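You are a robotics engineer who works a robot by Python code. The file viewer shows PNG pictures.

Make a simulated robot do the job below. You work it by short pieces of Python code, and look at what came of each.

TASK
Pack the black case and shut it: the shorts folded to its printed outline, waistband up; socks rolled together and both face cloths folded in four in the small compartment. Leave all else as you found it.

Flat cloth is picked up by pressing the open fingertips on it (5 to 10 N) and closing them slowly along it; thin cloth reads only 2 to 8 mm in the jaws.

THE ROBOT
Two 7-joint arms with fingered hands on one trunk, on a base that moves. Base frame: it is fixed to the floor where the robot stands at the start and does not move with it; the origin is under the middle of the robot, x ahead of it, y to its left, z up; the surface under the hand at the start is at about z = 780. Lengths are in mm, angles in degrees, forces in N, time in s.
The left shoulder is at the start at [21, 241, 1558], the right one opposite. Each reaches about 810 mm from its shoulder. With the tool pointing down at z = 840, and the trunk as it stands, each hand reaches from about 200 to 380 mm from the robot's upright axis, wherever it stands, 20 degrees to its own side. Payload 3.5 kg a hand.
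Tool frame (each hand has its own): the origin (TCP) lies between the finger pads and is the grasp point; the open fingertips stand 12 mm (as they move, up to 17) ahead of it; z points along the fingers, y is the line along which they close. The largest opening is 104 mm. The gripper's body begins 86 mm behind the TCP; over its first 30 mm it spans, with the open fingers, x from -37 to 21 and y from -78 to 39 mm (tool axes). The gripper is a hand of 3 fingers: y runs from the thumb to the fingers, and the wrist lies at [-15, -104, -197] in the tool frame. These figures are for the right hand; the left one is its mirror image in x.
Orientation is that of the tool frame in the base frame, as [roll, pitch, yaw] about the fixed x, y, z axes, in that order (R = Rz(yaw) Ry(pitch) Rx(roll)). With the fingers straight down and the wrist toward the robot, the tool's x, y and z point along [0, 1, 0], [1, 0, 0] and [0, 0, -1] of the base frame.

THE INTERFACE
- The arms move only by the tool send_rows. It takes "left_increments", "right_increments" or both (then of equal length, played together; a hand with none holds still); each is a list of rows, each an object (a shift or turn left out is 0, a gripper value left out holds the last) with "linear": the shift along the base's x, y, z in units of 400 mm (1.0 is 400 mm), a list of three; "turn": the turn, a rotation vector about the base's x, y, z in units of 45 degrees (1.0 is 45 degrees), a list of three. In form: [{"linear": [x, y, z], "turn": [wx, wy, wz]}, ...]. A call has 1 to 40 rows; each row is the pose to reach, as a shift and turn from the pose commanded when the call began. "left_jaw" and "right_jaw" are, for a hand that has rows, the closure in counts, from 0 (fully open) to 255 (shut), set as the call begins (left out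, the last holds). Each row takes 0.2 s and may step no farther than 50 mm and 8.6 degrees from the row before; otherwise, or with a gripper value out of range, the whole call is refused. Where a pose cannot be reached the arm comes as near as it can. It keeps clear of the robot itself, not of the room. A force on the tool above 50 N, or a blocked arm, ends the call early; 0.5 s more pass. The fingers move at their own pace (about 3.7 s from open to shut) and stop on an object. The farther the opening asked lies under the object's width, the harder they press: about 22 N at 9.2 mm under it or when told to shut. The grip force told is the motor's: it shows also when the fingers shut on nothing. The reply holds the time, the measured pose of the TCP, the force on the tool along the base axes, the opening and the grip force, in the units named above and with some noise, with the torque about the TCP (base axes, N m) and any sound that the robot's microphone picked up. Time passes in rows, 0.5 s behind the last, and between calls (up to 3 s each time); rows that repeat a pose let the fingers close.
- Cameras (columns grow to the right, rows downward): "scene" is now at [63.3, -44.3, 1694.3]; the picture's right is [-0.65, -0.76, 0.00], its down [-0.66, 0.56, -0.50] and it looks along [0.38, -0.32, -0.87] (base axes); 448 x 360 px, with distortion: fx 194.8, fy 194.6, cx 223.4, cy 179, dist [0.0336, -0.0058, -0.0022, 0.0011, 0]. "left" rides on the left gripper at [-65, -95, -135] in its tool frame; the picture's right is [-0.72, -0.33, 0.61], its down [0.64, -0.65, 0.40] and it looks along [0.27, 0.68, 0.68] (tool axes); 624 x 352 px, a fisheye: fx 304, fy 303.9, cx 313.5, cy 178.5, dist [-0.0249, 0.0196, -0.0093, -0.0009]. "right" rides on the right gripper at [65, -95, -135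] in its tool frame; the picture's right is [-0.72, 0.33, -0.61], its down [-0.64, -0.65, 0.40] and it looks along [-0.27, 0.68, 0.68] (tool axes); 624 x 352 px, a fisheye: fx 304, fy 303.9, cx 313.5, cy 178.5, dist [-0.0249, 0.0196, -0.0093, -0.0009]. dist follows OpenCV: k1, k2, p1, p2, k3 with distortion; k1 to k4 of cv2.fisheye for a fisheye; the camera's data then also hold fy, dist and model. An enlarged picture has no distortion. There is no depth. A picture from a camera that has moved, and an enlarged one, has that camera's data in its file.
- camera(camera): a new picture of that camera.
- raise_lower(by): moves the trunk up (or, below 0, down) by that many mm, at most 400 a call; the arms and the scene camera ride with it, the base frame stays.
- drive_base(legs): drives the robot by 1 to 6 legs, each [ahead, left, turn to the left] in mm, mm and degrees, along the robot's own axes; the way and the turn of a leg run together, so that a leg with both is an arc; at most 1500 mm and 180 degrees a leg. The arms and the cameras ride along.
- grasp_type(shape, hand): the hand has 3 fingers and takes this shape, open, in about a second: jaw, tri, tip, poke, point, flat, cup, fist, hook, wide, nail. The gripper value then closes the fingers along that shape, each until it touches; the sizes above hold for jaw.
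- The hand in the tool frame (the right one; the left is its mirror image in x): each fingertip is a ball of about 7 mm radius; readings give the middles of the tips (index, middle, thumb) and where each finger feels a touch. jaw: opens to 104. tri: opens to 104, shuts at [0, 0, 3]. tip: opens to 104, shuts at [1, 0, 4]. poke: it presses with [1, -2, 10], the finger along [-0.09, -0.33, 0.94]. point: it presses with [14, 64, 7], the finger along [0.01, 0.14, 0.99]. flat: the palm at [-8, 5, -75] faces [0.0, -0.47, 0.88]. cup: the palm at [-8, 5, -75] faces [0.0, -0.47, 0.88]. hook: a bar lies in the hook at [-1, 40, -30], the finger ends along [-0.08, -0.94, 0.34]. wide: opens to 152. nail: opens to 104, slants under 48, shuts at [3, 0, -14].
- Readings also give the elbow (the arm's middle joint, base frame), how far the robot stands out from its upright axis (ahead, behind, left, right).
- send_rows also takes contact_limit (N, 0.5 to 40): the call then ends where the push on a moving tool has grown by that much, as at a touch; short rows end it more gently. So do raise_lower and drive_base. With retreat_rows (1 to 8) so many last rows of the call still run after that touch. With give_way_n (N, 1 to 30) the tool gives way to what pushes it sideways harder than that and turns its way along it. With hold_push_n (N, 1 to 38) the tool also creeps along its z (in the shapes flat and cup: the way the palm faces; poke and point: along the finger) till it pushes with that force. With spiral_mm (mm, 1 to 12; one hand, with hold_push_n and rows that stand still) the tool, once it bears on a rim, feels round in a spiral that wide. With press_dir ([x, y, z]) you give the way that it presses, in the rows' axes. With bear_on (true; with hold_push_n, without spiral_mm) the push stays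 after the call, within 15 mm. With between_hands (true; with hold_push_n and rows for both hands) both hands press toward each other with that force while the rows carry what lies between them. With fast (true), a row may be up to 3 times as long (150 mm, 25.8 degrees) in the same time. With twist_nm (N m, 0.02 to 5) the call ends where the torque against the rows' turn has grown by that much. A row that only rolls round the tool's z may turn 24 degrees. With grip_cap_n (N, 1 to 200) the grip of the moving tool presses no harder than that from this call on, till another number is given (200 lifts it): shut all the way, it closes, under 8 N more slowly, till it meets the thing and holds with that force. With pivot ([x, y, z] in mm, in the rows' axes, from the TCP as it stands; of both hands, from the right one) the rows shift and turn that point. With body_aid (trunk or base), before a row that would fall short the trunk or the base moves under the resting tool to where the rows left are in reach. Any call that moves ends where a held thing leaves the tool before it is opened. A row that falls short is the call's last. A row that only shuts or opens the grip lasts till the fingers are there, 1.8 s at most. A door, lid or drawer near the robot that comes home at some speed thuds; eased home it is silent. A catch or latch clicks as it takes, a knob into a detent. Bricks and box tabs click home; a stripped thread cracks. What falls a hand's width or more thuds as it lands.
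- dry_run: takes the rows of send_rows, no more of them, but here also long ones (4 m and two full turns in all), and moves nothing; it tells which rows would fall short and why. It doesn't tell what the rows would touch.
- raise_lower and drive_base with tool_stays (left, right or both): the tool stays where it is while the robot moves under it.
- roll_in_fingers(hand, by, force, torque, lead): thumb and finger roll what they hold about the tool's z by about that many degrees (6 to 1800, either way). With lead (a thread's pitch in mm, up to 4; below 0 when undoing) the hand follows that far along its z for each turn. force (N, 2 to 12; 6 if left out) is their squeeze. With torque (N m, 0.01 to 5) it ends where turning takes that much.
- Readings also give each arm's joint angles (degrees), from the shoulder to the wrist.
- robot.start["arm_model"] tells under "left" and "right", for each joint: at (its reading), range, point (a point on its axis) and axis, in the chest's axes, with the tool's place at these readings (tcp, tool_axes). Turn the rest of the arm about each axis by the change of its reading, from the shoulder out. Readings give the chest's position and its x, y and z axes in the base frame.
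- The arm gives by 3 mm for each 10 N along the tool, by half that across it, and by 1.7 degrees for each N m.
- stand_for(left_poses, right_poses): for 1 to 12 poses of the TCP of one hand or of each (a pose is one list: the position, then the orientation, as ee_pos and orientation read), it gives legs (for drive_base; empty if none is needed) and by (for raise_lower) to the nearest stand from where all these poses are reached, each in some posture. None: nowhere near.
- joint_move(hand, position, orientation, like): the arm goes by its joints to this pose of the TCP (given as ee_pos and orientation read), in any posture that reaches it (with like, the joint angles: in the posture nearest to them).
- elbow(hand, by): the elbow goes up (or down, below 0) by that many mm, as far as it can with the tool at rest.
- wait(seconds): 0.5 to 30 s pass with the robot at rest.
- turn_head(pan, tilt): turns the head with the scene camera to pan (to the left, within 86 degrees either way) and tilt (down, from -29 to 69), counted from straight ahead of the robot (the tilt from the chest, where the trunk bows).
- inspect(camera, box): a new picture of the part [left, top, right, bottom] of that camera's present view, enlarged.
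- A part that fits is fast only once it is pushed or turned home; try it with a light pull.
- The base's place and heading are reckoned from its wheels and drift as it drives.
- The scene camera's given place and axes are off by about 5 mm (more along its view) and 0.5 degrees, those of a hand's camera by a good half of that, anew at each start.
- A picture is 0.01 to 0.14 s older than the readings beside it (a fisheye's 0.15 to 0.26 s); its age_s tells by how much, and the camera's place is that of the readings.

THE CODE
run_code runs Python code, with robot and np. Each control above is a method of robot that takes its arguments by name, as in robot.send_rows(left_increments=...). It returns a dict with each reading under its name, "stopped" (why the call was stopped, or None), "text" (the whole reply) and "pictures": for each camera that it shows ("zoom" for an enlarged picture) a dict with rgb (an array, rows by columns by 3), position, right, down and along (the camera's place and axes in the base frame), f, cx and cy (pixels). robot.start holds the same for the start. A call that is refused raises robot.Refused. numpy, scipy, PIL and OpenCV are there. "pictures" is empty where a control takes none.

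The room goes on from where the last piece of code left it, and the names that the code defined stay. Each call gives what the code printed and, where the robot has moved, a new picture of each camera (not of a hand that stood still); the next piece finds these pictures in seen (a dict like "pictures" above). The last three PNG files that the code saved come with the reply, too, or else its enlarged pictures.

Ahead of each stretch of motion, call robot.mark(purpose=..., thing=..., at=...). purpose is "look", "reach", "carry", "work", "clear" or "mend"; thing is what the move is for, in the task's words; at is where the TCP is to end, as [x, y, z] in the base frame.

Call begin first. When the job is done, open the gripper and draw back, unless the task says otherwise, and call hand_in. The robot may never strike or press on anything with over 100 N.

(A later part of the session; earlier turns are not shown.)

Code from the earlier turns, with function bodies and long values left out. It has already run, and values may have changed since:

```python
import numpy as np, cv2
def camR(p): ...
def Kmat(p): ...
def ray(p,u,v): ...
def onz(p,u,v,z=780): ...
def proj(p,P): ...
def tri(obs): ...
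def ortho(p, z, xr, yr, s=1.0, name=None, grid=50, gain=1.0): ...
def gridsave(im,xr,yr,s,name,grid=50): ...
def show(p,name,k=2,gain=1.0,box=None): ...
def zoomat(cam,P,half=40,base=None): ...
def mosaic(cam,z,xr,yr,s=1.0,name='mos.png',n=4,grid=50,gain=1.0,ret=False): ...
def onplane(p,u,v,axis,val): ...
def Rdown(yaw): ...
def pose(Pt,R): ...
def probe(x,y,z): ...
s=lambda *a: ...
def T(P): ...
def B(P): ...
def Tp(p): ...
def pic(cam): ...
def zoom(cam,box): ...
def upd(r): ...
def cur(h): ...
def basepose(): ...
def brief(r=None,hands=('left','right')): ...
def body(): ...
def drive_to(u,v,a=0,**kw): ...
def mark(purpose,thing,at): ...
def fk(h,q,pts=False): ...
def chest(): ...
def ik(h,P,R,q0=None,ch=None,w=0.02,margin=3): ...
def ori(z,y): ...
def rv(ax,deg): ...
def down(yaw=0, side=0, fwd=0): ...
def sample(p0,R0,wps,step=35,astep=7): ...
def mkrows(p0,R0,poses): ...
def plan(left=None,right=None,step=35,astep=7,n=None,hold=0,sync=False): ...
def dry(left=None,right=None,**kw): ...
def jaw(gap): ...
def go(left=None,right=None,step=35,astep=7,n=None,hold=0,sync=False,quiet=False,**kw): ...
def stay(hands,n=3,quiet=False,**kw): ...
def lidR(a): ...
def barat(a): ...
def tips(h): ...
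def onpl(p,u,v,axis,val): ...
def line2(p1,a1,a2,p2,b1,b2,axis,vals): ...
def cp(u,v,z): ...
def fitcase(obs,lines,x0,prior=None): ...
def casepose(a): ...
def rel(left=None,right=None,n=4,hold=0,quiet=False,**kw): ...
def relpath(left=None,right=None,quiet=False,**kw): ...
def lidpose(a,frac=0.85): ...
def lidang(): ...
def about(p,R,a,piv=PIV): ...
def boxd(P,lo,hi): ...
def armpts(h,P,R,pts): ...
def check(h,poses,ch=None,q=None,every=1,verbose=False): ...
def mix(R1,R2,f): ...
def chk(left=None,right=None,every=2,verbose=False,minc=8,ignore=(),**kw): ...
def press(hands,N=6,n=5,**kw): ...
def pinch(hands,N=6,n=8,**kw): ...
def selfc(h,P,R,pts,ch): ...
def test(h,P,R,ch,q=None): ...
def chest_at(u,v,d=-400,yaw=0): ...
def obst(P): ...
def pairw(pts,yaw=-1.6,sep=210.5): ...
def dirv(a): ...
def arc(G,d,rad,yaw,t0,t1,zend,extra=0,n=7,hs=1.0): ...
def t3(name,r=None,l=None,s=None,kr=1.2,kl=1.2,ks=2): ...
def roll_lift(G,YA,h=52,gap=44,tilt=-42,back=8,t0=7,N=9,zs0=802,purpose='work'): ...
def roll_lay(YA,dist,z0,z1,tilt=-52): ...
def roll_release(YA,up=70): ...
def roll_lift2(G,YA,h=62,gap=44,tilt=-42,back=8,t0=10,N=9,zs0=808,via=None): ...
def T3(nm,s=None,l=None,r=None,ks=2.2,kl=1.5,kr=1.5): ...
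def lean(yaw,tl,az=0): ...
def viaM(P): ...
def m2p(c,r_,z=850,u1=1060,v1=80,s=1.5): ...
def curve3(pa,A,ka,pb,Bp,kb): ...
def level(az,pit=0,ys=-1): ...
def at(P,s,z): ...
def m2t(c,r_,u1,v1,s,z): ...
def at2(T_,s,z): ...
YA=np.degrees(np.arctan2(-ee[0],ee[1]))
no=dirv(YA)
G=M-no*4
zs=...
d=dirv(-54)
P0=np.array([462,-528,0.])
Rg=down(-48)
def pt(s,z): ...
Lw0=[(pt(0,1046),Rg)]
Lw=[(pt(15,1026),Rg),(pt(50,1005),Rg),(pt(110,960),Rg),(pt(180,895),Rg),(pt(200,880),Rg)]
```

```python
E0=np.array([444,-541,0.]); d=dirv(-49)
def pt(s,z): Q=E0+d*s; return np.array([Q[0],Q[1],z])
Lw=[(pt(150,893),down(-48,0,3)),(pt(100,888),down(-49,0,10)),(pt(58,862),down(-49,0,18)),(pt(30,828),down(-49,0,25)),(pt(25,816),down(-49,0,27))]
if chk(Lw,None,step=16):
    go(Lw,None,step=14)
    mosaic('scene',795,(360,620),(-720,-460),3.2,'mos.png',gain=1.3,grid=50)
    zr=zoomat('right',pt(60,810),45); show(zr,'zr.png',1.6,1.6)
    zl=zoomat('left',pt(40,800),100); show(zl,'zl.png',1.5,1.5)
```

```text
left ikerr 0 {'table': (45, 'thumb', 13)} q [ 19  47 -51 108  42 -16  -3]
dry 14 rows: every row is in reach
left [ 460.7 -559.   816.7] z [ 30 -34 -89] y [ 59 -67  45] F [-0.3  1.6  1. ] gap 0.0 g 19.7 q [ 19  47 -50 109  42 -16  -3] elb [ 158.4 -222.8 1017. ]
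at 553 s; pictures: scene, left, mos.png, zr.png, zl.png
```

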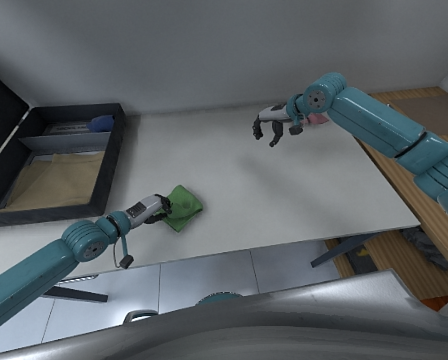

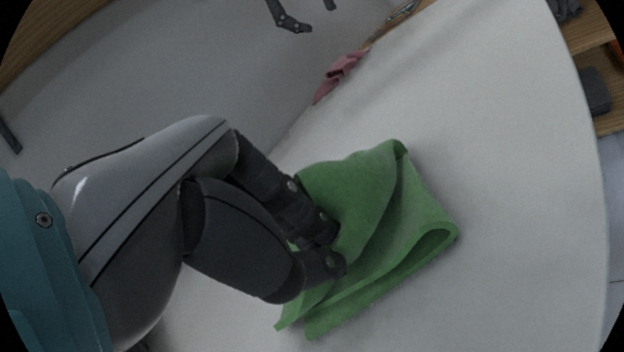

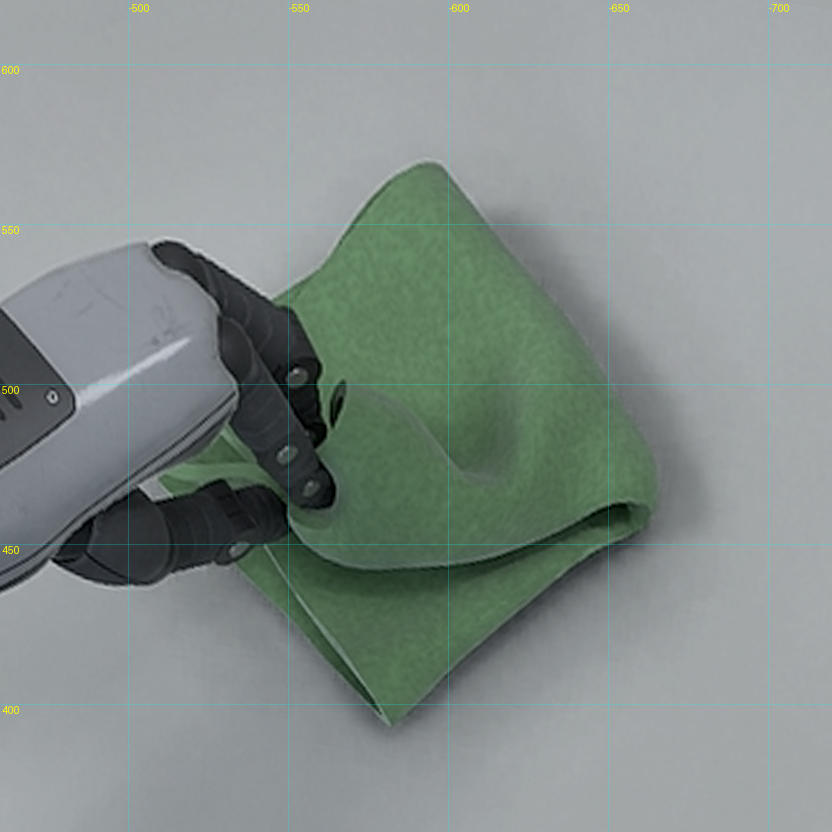

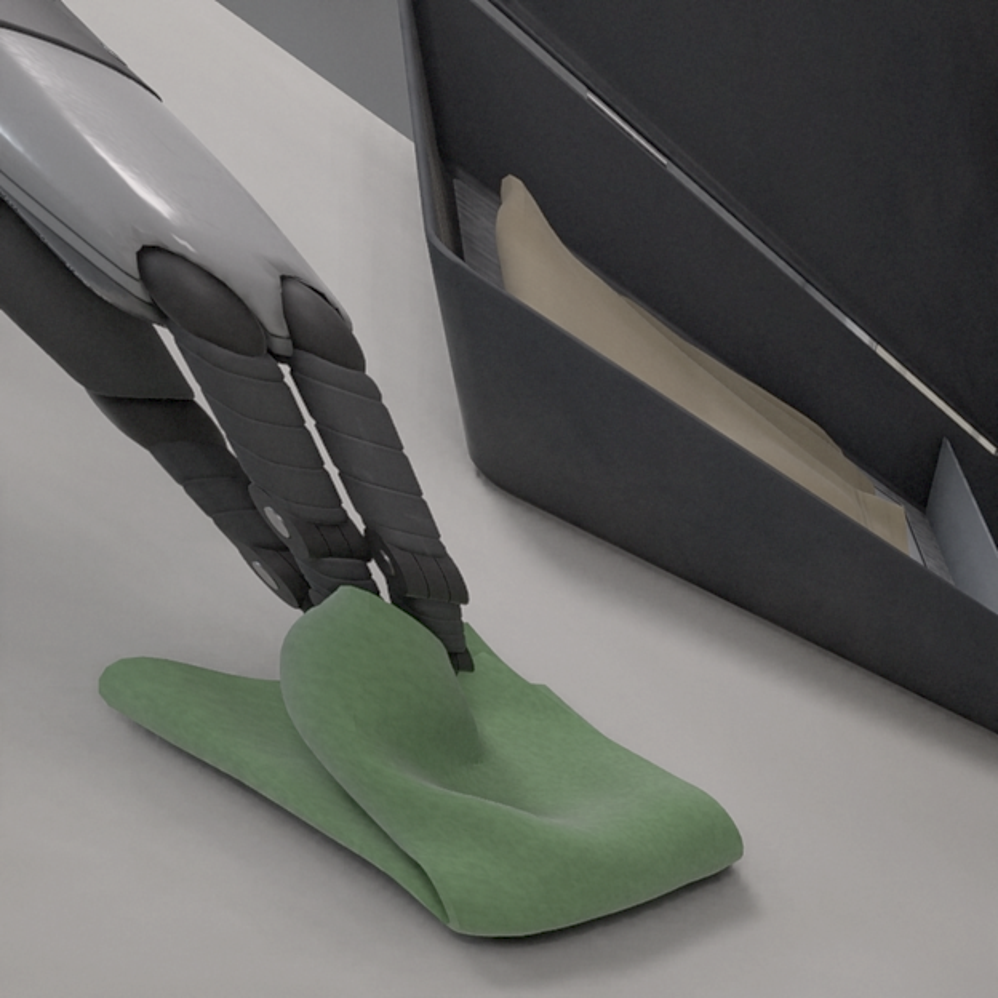

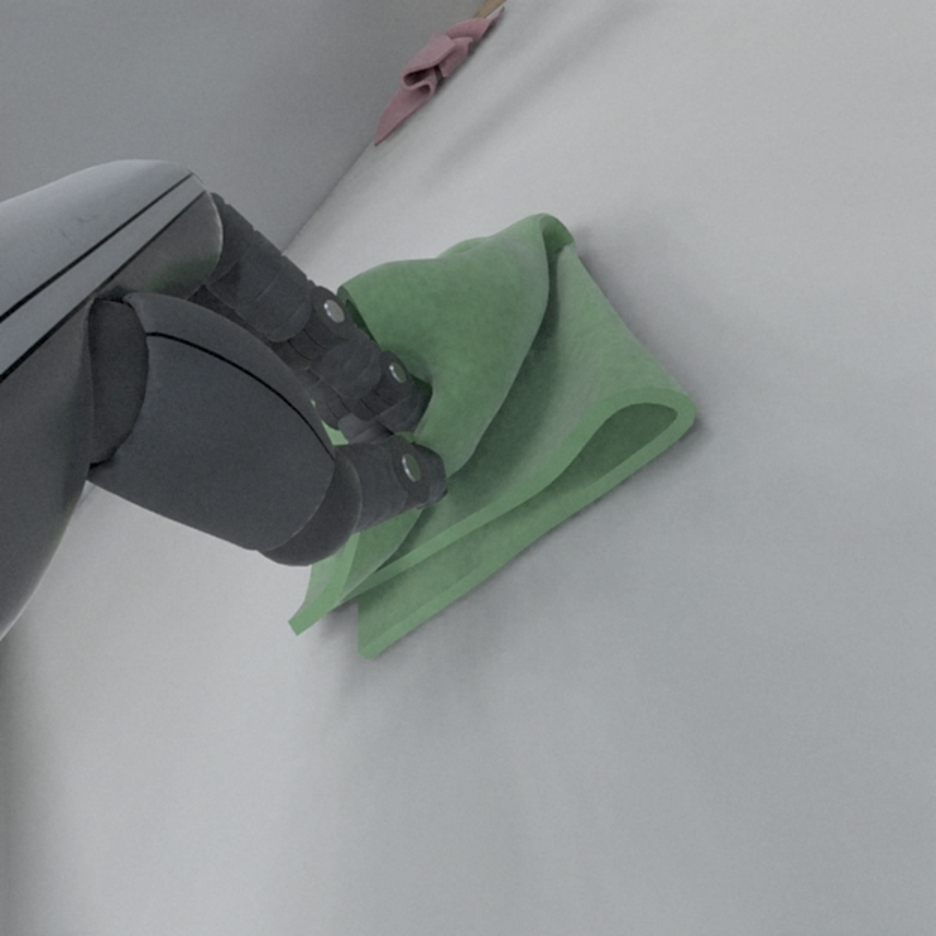

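```python
p,R=cur('left'); s_=dirv(-141)
rel([0,0,1],None,n=1,hold=3,left_jaw=jaw(18),quiet=True)
p,R=cur('left')
Lw=[(p+s_*25+[0,0,0],R),(p+s_*48+d*4+[0,0,-1],R)]
if chk(Lw,None,step=8):
    go(Lw,None,step=7)
    zr=zoomat('right',pt(60,810),45); show(zr,'zr.png',1.6,1.6)
    zl=zoomat('left',pt(40,800),110); show(zl,'zl.png',1.5,1.5)
    mosaic('scene',795,(360,620),(-720,-460),3.2,'mos.png',gain=1.3,grid=50)
```

```text
left ikerr 0 {'table': (45, 'thumb', 6)} q [  9  41 -44 114  31 -22   0]
dry 7 rows: every row is in reach
left [ 425.6 -593.1  816.7] z [ 30 -34 -89] y [ 59 -67  45] F [0.4 1.7 1.1] gap 17.7 g 0.1 q [  9  40 -44 114  30 -22   0] elb [ 125.  -247.7  989. ]
at 556 s; pictures: scene, left, zr.png, zl.png, mos.png
```

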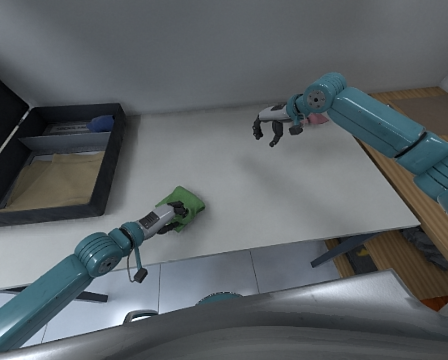

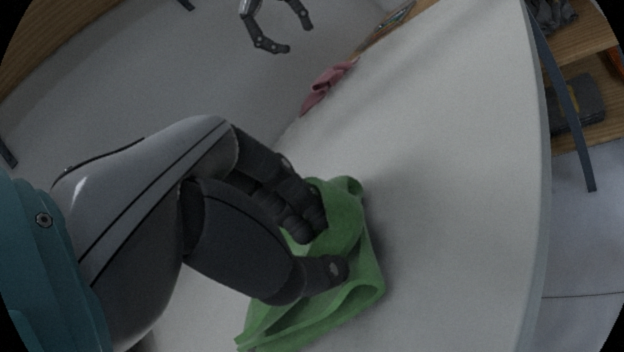

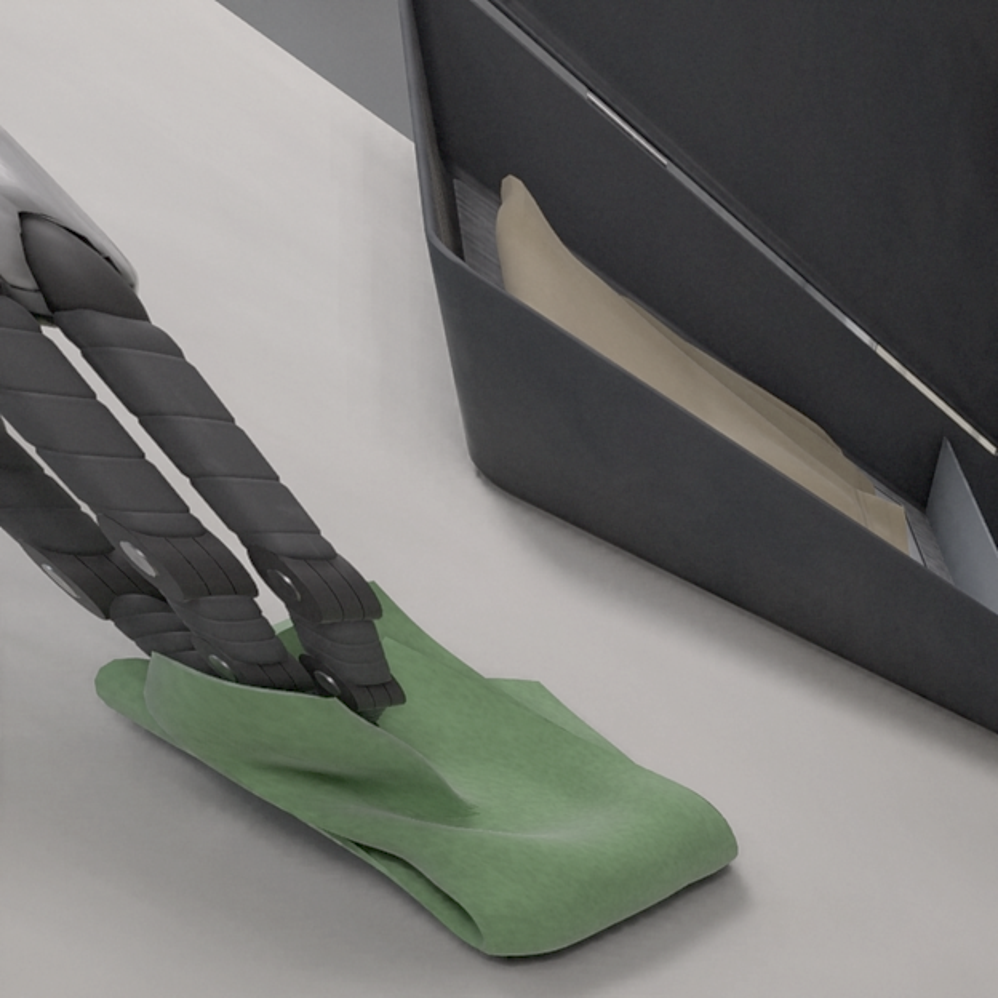

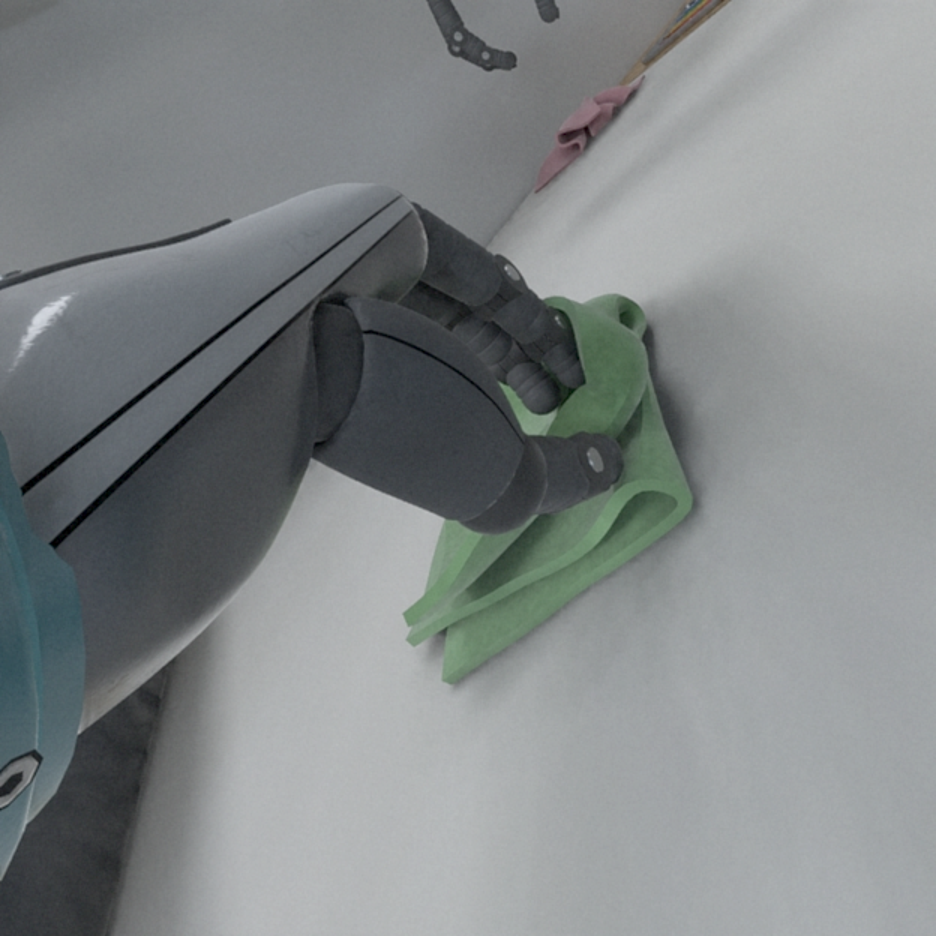

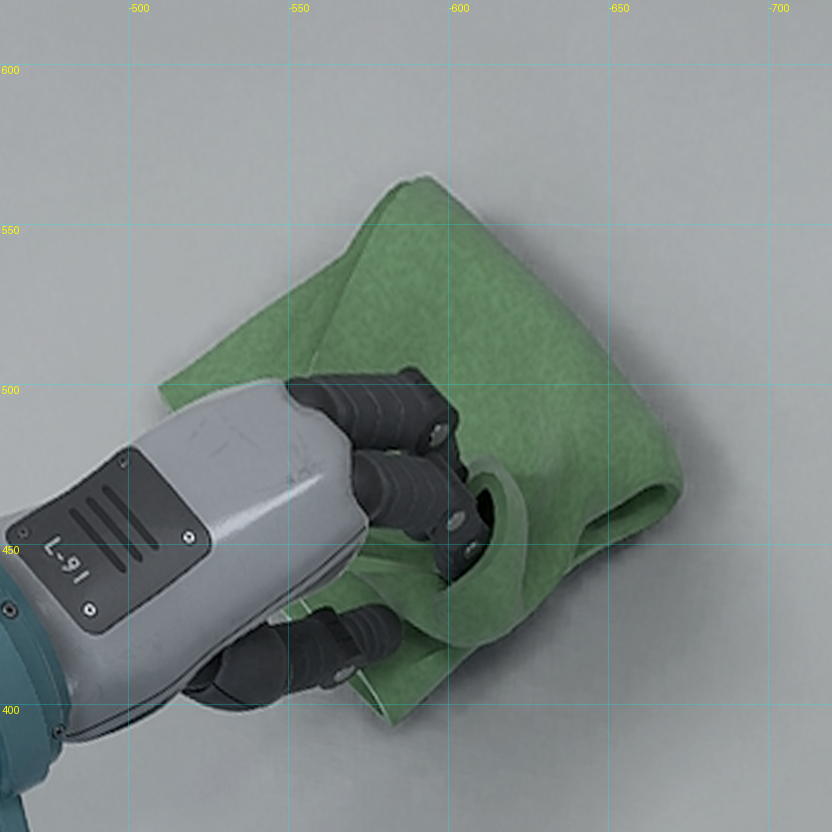

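```python
p,R=cur('left')
mark('clear','green face cloth',[430,-520,880])
Lw=[(p-d*22+[0,0,8],R),(p-d*45+[0,0,35],R),(np.array([430,-520,880.]),down(-49,0,15))]
if chk(Lw,None,step=12):
    go(Lw,None,step=12,left_jaw=jaw(30))
    zr=zoomat('right',pt(60,810),45); show(zr,'zr.png',1.6,1.6)
    zl=zoomat('left',pt(50,800),75); show(zl,'zl.png',1.5,1.5)
    mosaic('scene',795,(360,620),(-720,-460),3.2,'mos.png',gain=1.3,grid=50)
```

```text
left ikerr 0 {'table': (50, 'thumb', 0)} q [ 17  55 -39 127  46 -41   3]
dry 10 rows: every row is in reach
left [ 429.8 -519.5  879.8] z [ 17 -20 -96] y [ 64 -73  26] F [0.3 0.8 0.9] gap 29.1 g 0.1 q [ 18  56 -40 126  45 -40   4] elb [ 150.  -189.8 1052. ]
at 559 s; pictures: scene, left, zr.png, zl.png, mos.png
```

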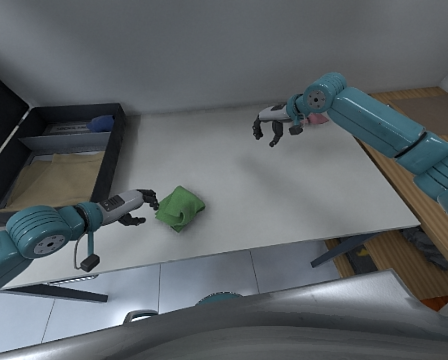

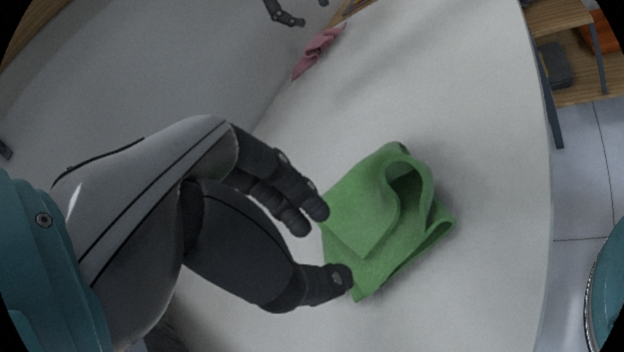

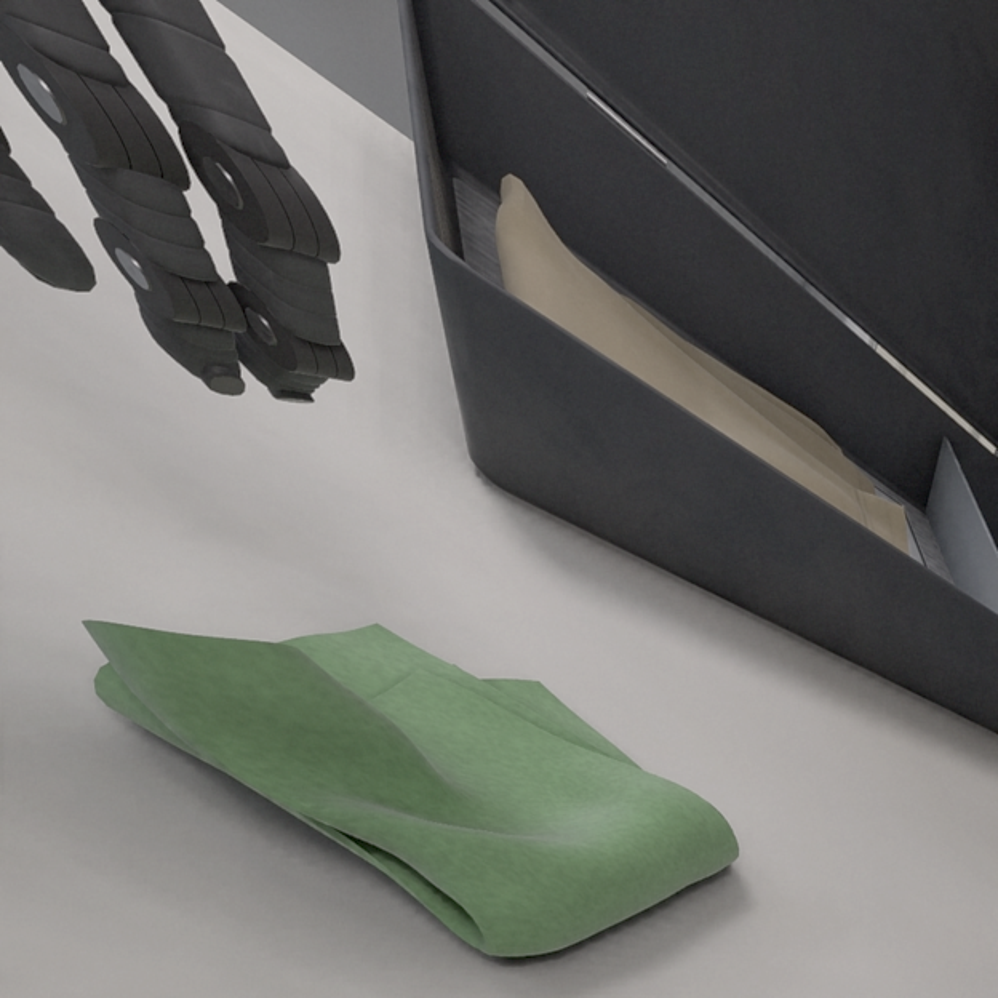

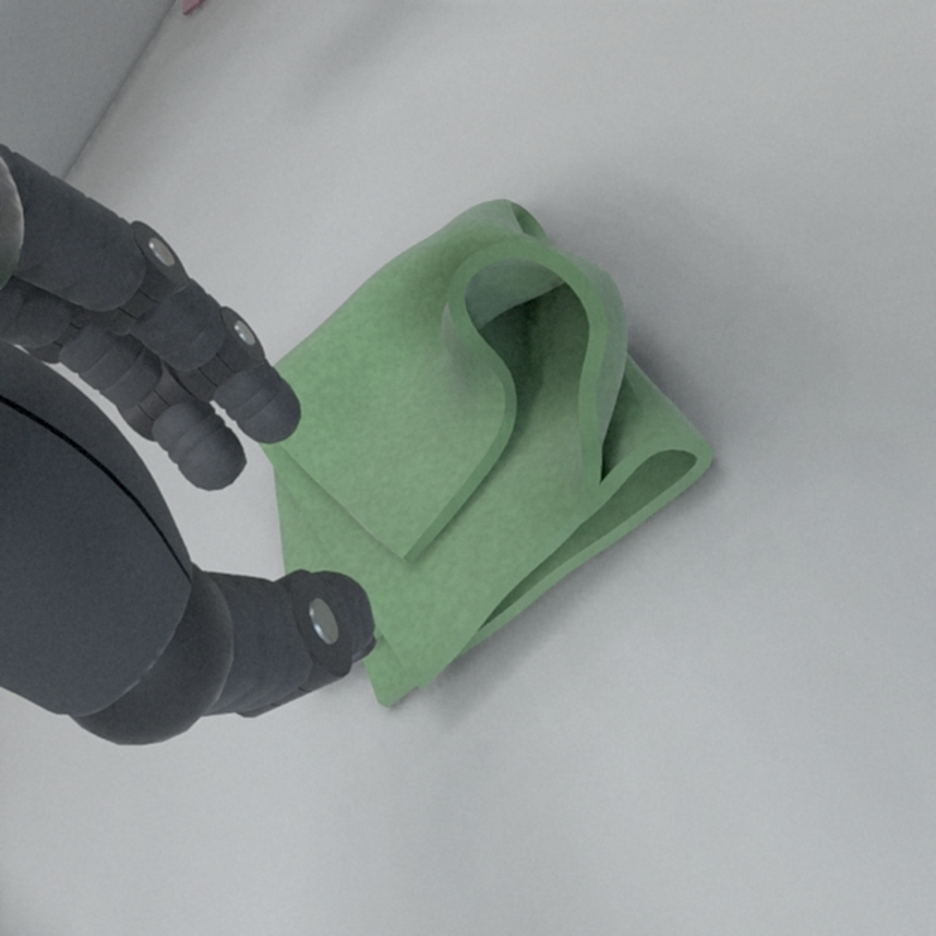

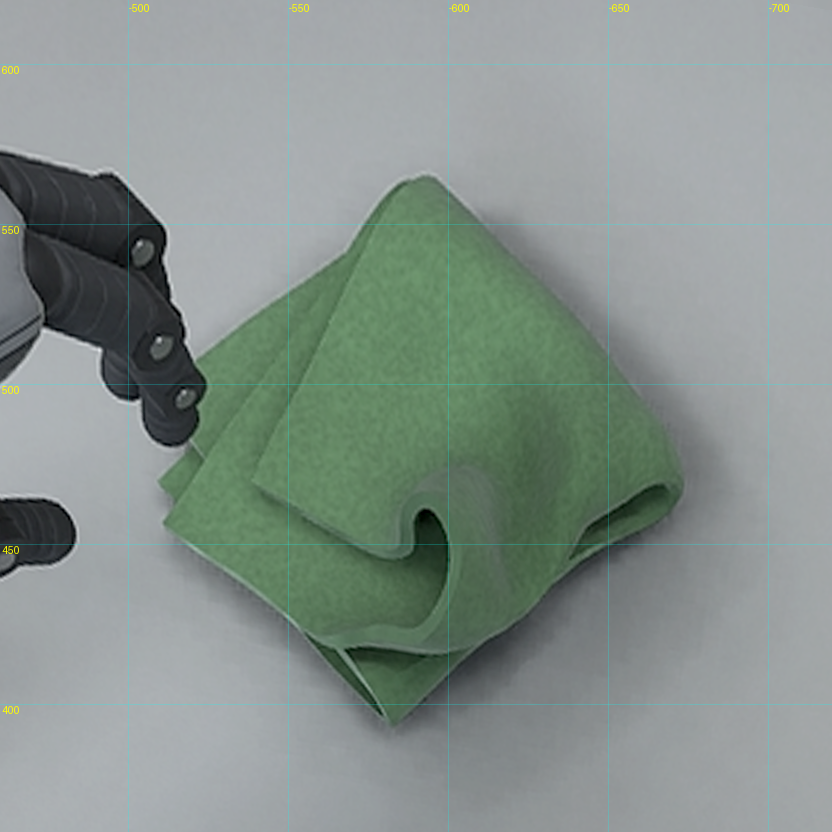

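```python
ps=pic('scene'); a=proj(ps,[499,-510,795])[0]
Cn,e_=tri([(ps,*a),(zr,540/1.6,682/1.6)]); print(Cn,e_)
Cn=onz(ps,*a,max(786,Cn[2])); print(Cn)
Rg=down(88,0,-10); G=np.array([Cn[0],Cn[1]-4,800.])
mark('mend','green face cloth',G)
Lw=[(np.array([440,-400,960.]),down(-45,0,15))]
Rw=[(np.array([540,-680,910.]),down(70,0,-4)),(G+[0,-6,55],Rg)]
if chk(Lw,Rw,step=28):
    go(Lw,Rw,step=26,right_jaw=jaw(28),left_jaw=jaw(32))
    zr=zoomat('right',Cn+[0,-20,0],70); show(zr,'zr.png',1.5,1.5)
    zl=zoomat('left',Cn+[0,-20,10],45); show(zl,'zl.png',1.5,1.5)
```

```text
[ 504.7 -507.2  787.7] [1.3, 1.3]
[ 503.3 -507.8  787.7]
left ikerr 0 {} q [ 17  86 -32 127  82 -24 -10]
right ikerr 0 {} q [ 67 -15 -71  46  67 -65 -35]
dry 15 rows: every row is in reach
left [ 440.8 -400.7  959.9] z [ 18 -18 -97] y [ 68 -69  26] F [0.3 1.3 0.4] gap 31.3 g 0.1 q [ 18  86 -33 127  82 -24 -10] elb [ 122.9 -128.3 1199. ]
right [ 503.3 -518.2  854.9] z [ -1 -18 -98] y [  4  98 -18] F [-0.3  0.5 -0.2] gap 26.4 g 0.1 q [ 72 -14 -84  46  80 -59 -33] elb [ 355.3 -810.  1117. ]
at 563 s; pictures: scene, right, left, zr.png, zl.png
```

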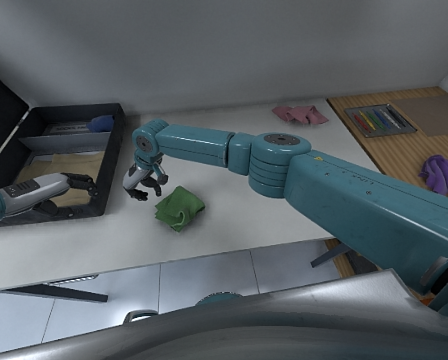

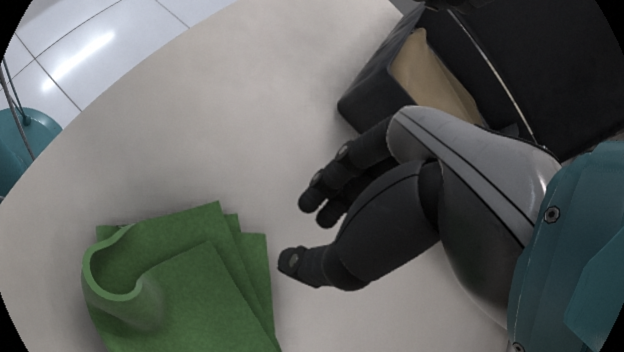

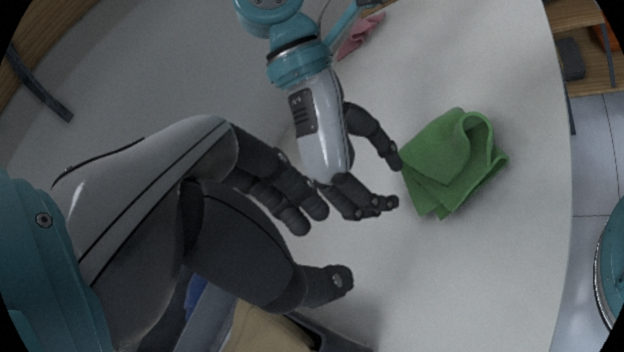

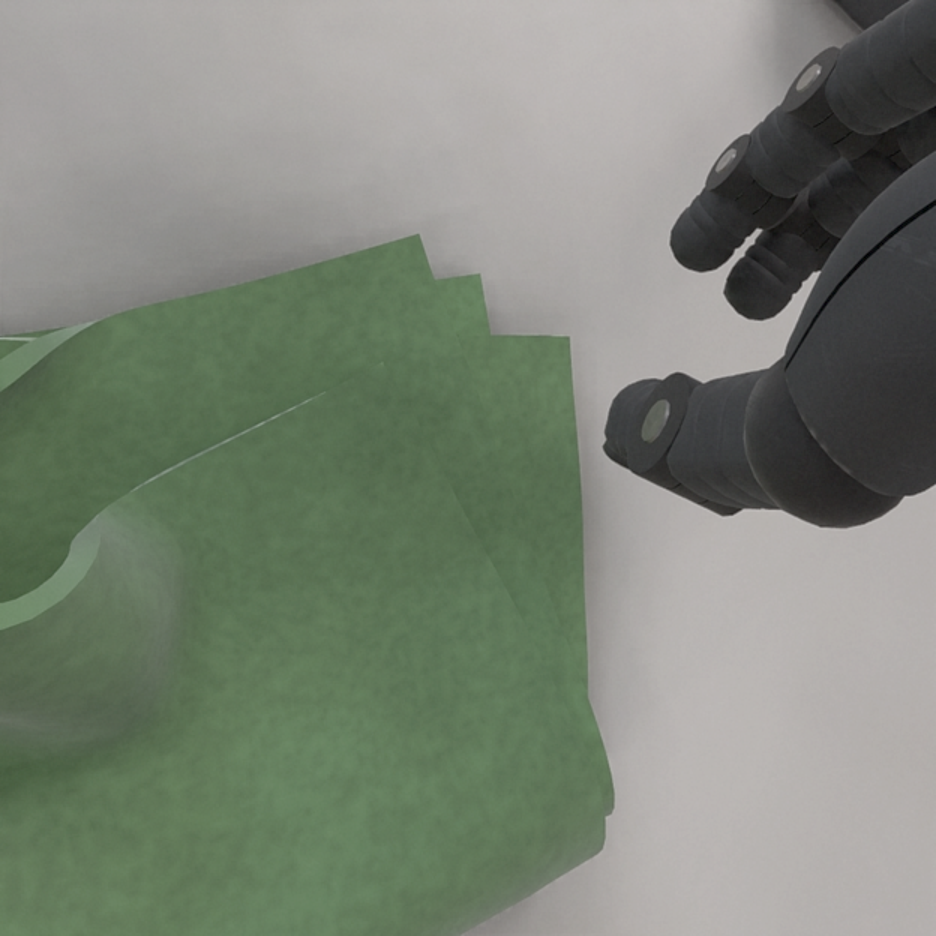

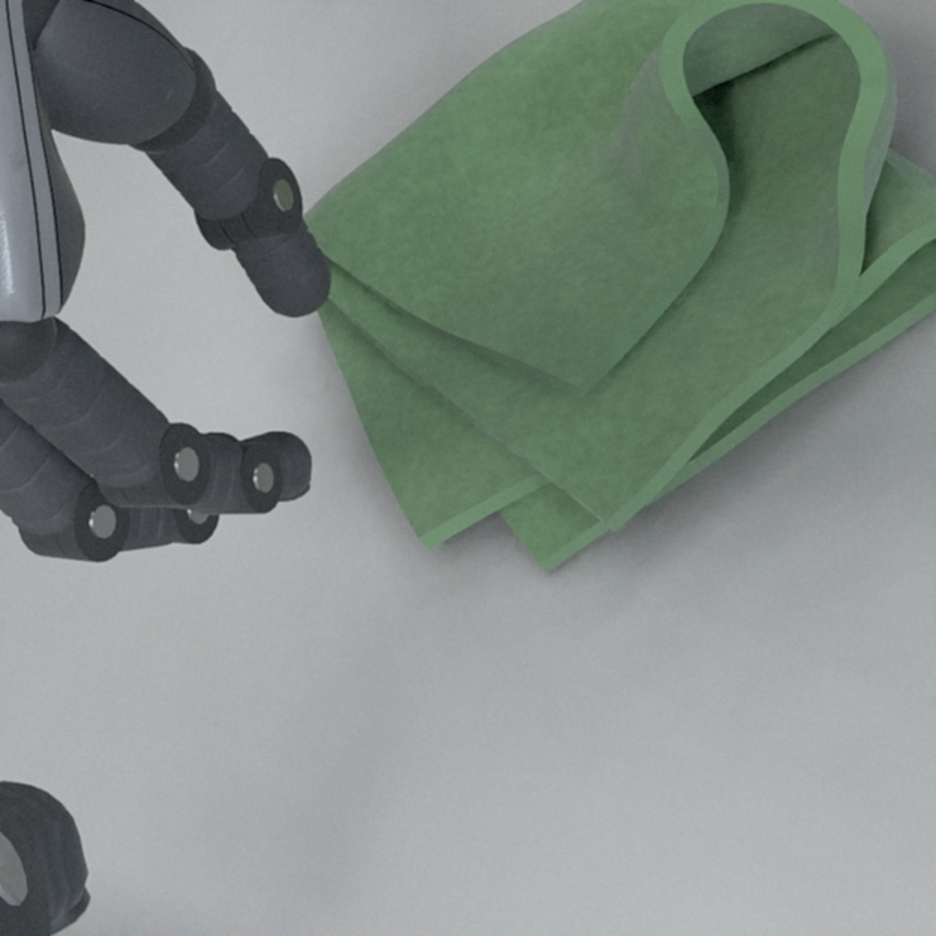

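```python
Cn=T3('corner',l=(428,540),r=(570,337))
e3=[onz(zr,c/1.5,r_/1.5,794) for c,r_ in ((465,350),(520,520))]; eb=[onz(zr,c/1.5,r_/1.5,785) for c,r_ in ((482,275),(490,335))]; el=onz(zr,582/1.5,520/1.5,789)
print(e3,eb,el)
Rg=down(88,0,-5); G=np.array([Cn[0]+1,Cn[1]-3,801.])
Rw=[(G+[0,0,20],Rg),(G,Rg)]
if chk(None,Rw,step=16):
    go(None,Rw,step=16,quiet=True)
    rel(None,[0,0,-6],n=3,hold=4,hold_push_n=6,press_dir=[0,0,-1]); print(tips('right'))
    pinch('right',6,6,press_dir=[0,0,-1])
    go(None,[(G+[0,-4,40],Rg)],step=14)
    zr=zoomat('right',G+[0,-20,20],90); show(zr,'zr.png',1.5,1.5)
    zl=zoomat('left',G+[0,-20,20],45); show(zl,'zl.png',1.5,1.5)
```

```text
corner [ 499.8 -508.5  791. ] [1.8, 1.8]
[array([ 480.6, -525.7,  794. ]), array([ 512.1, -550. ,  794. ])] [array([ 475.8, -505.6,  785. ]), array([ 485.6, -516.7,  785. ])] [ 527.6 -541.8  789. ]
right ikerr 0 {'table': (55, 'knuckle', 3)} q [ 65 -15 -83  37  82 -51 -44]
dry 4 rows: every row is in reach
right [ 500.3 -510.1  794. ] z [   0   -9 -100] y [  4 100  -9] F [-1.1 -1.3  5.5] gap 28.8 g 0.0 q [ 64 -17 -81  35  80 -50 -46] elb [ 333.3 -794.4 1086. ]
[[ 495.7 -489.8  788.3]
 [ 511.7 -488.8  788.7]
 [ 499.6 -533.1  793.1]]
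right [ 501.3 -510.7  793.5] z [   0   -9 -100] y [  4 100  -9] F [-0.3 -1.   5.4] gap 0.0 g 21.7 q [ 64 -17 -81  34  80 -50 -46] elb [ 333.3 -794.4 1086. ]
STOPPED: stopped in row 4 (right hand): the held thing left the tool; the commanded pose is now the measured one
right [ 500.4 -515.4  827.1] z [   0   -9 -100] y [  3 100  -9] F [-0.   0.1 -0.9] gap 0.0 g 22.2 q [ 69 -12 -85  46  83 -52 -38] elb [ 350.4 -820.3 1099. ]
at 570 s; pictures: scene, right, zr.png, zl.png
```

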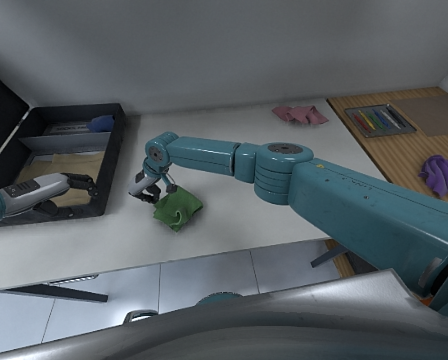

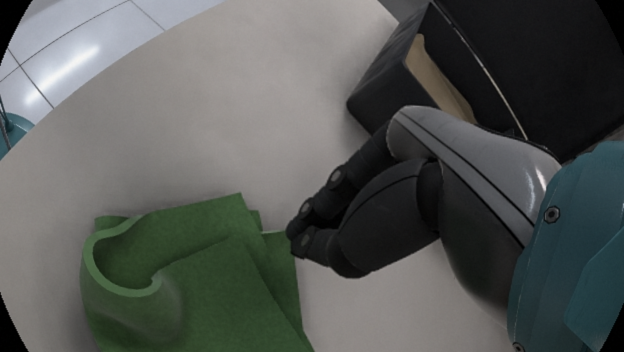

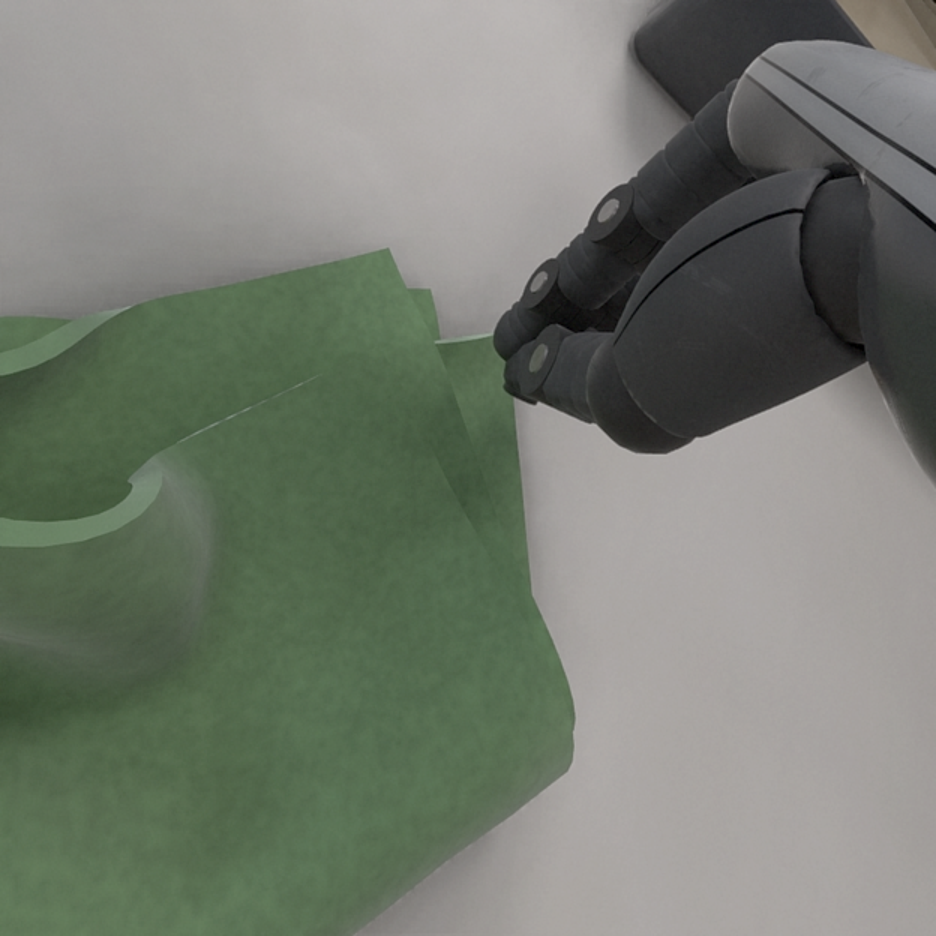

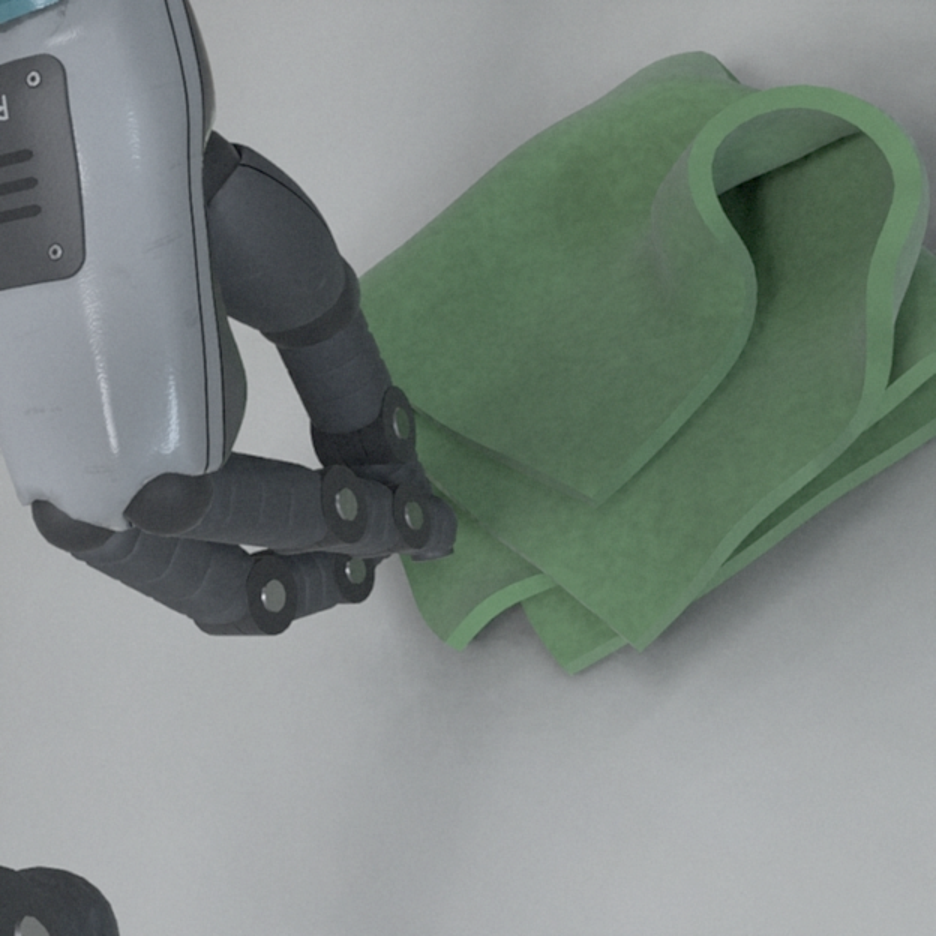

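```python
C3_=T3('3rd corner',l=(640,645),r=(388,249))
T3('bottom corner',l=(572,668),r=(431,289))
T3('top corner',l=(598,497),r=(410,345))
E=curve3(zl,[(700,590),(760,520),(830,450)],1.5,zr,[(388,249),(260,282),(130,308),(60,345),(0,365)],1.5)
```

```text
3rd corner [ 458.7 -501.6  794.5] [1.7, 1.7]
bottom corner [ 476.8 -499.7  787. ] [2.1, 2.1]
top corner [ 471.1 -528.7  808.3] [5.5, 5.5]
  (700, 590) -> [322. 266.] [ 448.6 -515.8  792.4] 0.1
  (760, 520) -> [259. 282.] [ 438.5 -530.3  795.1] 0.2
  (830, 450) -> [175. 299.] [ 426.8 -545.1  796.8] 0.1
at 570 s; pictures: none, as the robot has not moved
```

```python
YA=-84; Rg=down(YA,0,20); di=dirv(YA); G=np.array([457,-502,800.])+di*7
mark('mend','green face cloth',G+di*10)
Rw=[(np.array([520,-600,900.]),down(75,0,0)),(np.array([500,-820,980.]),down(45,0,15))]
Lw=[(np.array([442,-430,930.]),down(-60,0,16)),(np.array([450,-480,870.]),down(-78,0,18)),(G+[0,0,22],Rg)]
if chk(Lw+[(G,Rg)],Rw,step=22):
    go(Lw,Rw,step=24,right_jaw=jaw(32),left_jaw=jaw(27),quiet=True)
    go([(G,Rg)],None,step=10,contact_limit=5)
    print(tips('left'))
    go([(G+di*10+[0,0,1],Rg)],None,step=3,hold=4,left_jaw=255)
    go([(G+di*14+[0,0,40],Rg)],None,step=12)
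    zl=zoomat('left',G+[0,-20,20],100); show(zl,'zl.png',1.5,1.5)
    zs=zoomat('scene',G+[0,-30,20],26); show(zs,'zs.png',2.2,1.4)
```

```text
left ikerr 0 {'case': (43, 'hand', 15), 'table': (37, 'thumb', 15)} q [ 29  42 -43  85 105 -57 -81]
right ikerr 0 {} q [ 63  62 -69 124  56 -41  22]
dry 16 rows: every row is in reach
left [ 457.8 -508.9  800.3] z [  3 -34 -94] y [ 10 -93  34] F [-0.   0.9  1. ] gap 27.6 g 0.0 q [ 29  42 -42  84 104 -58 -81] elb [ 204.8 -242.2 1020. ]
[[ 453.6 -530.3  803.5]
 [ 470.8 -528.6  804.8]
 [ 455.7 -490.2  789.9]]
left [ 458.8 -518.6  801. ] z [  4 -33 -94] y [ 10 -94  34] F [0.1 1.1 0.8] gap 0.0 g 20.1 q [ 29  41 -42  86 102 -56 -79] elb [ 206.4 -244.9 1018. ]
left [ 459.3 -523.3  839.8] z [  3 -34 -94] y [ 10 -94  34] F [0.3 1.5 0.6] gap 0.0 g 18.0 q [ 32  44 -43  92 103 -57 -72] elb [ 211.8 -232.4 1033. ]
at 578 s; pictures: scene, right, left, zl.png, zs.png
```

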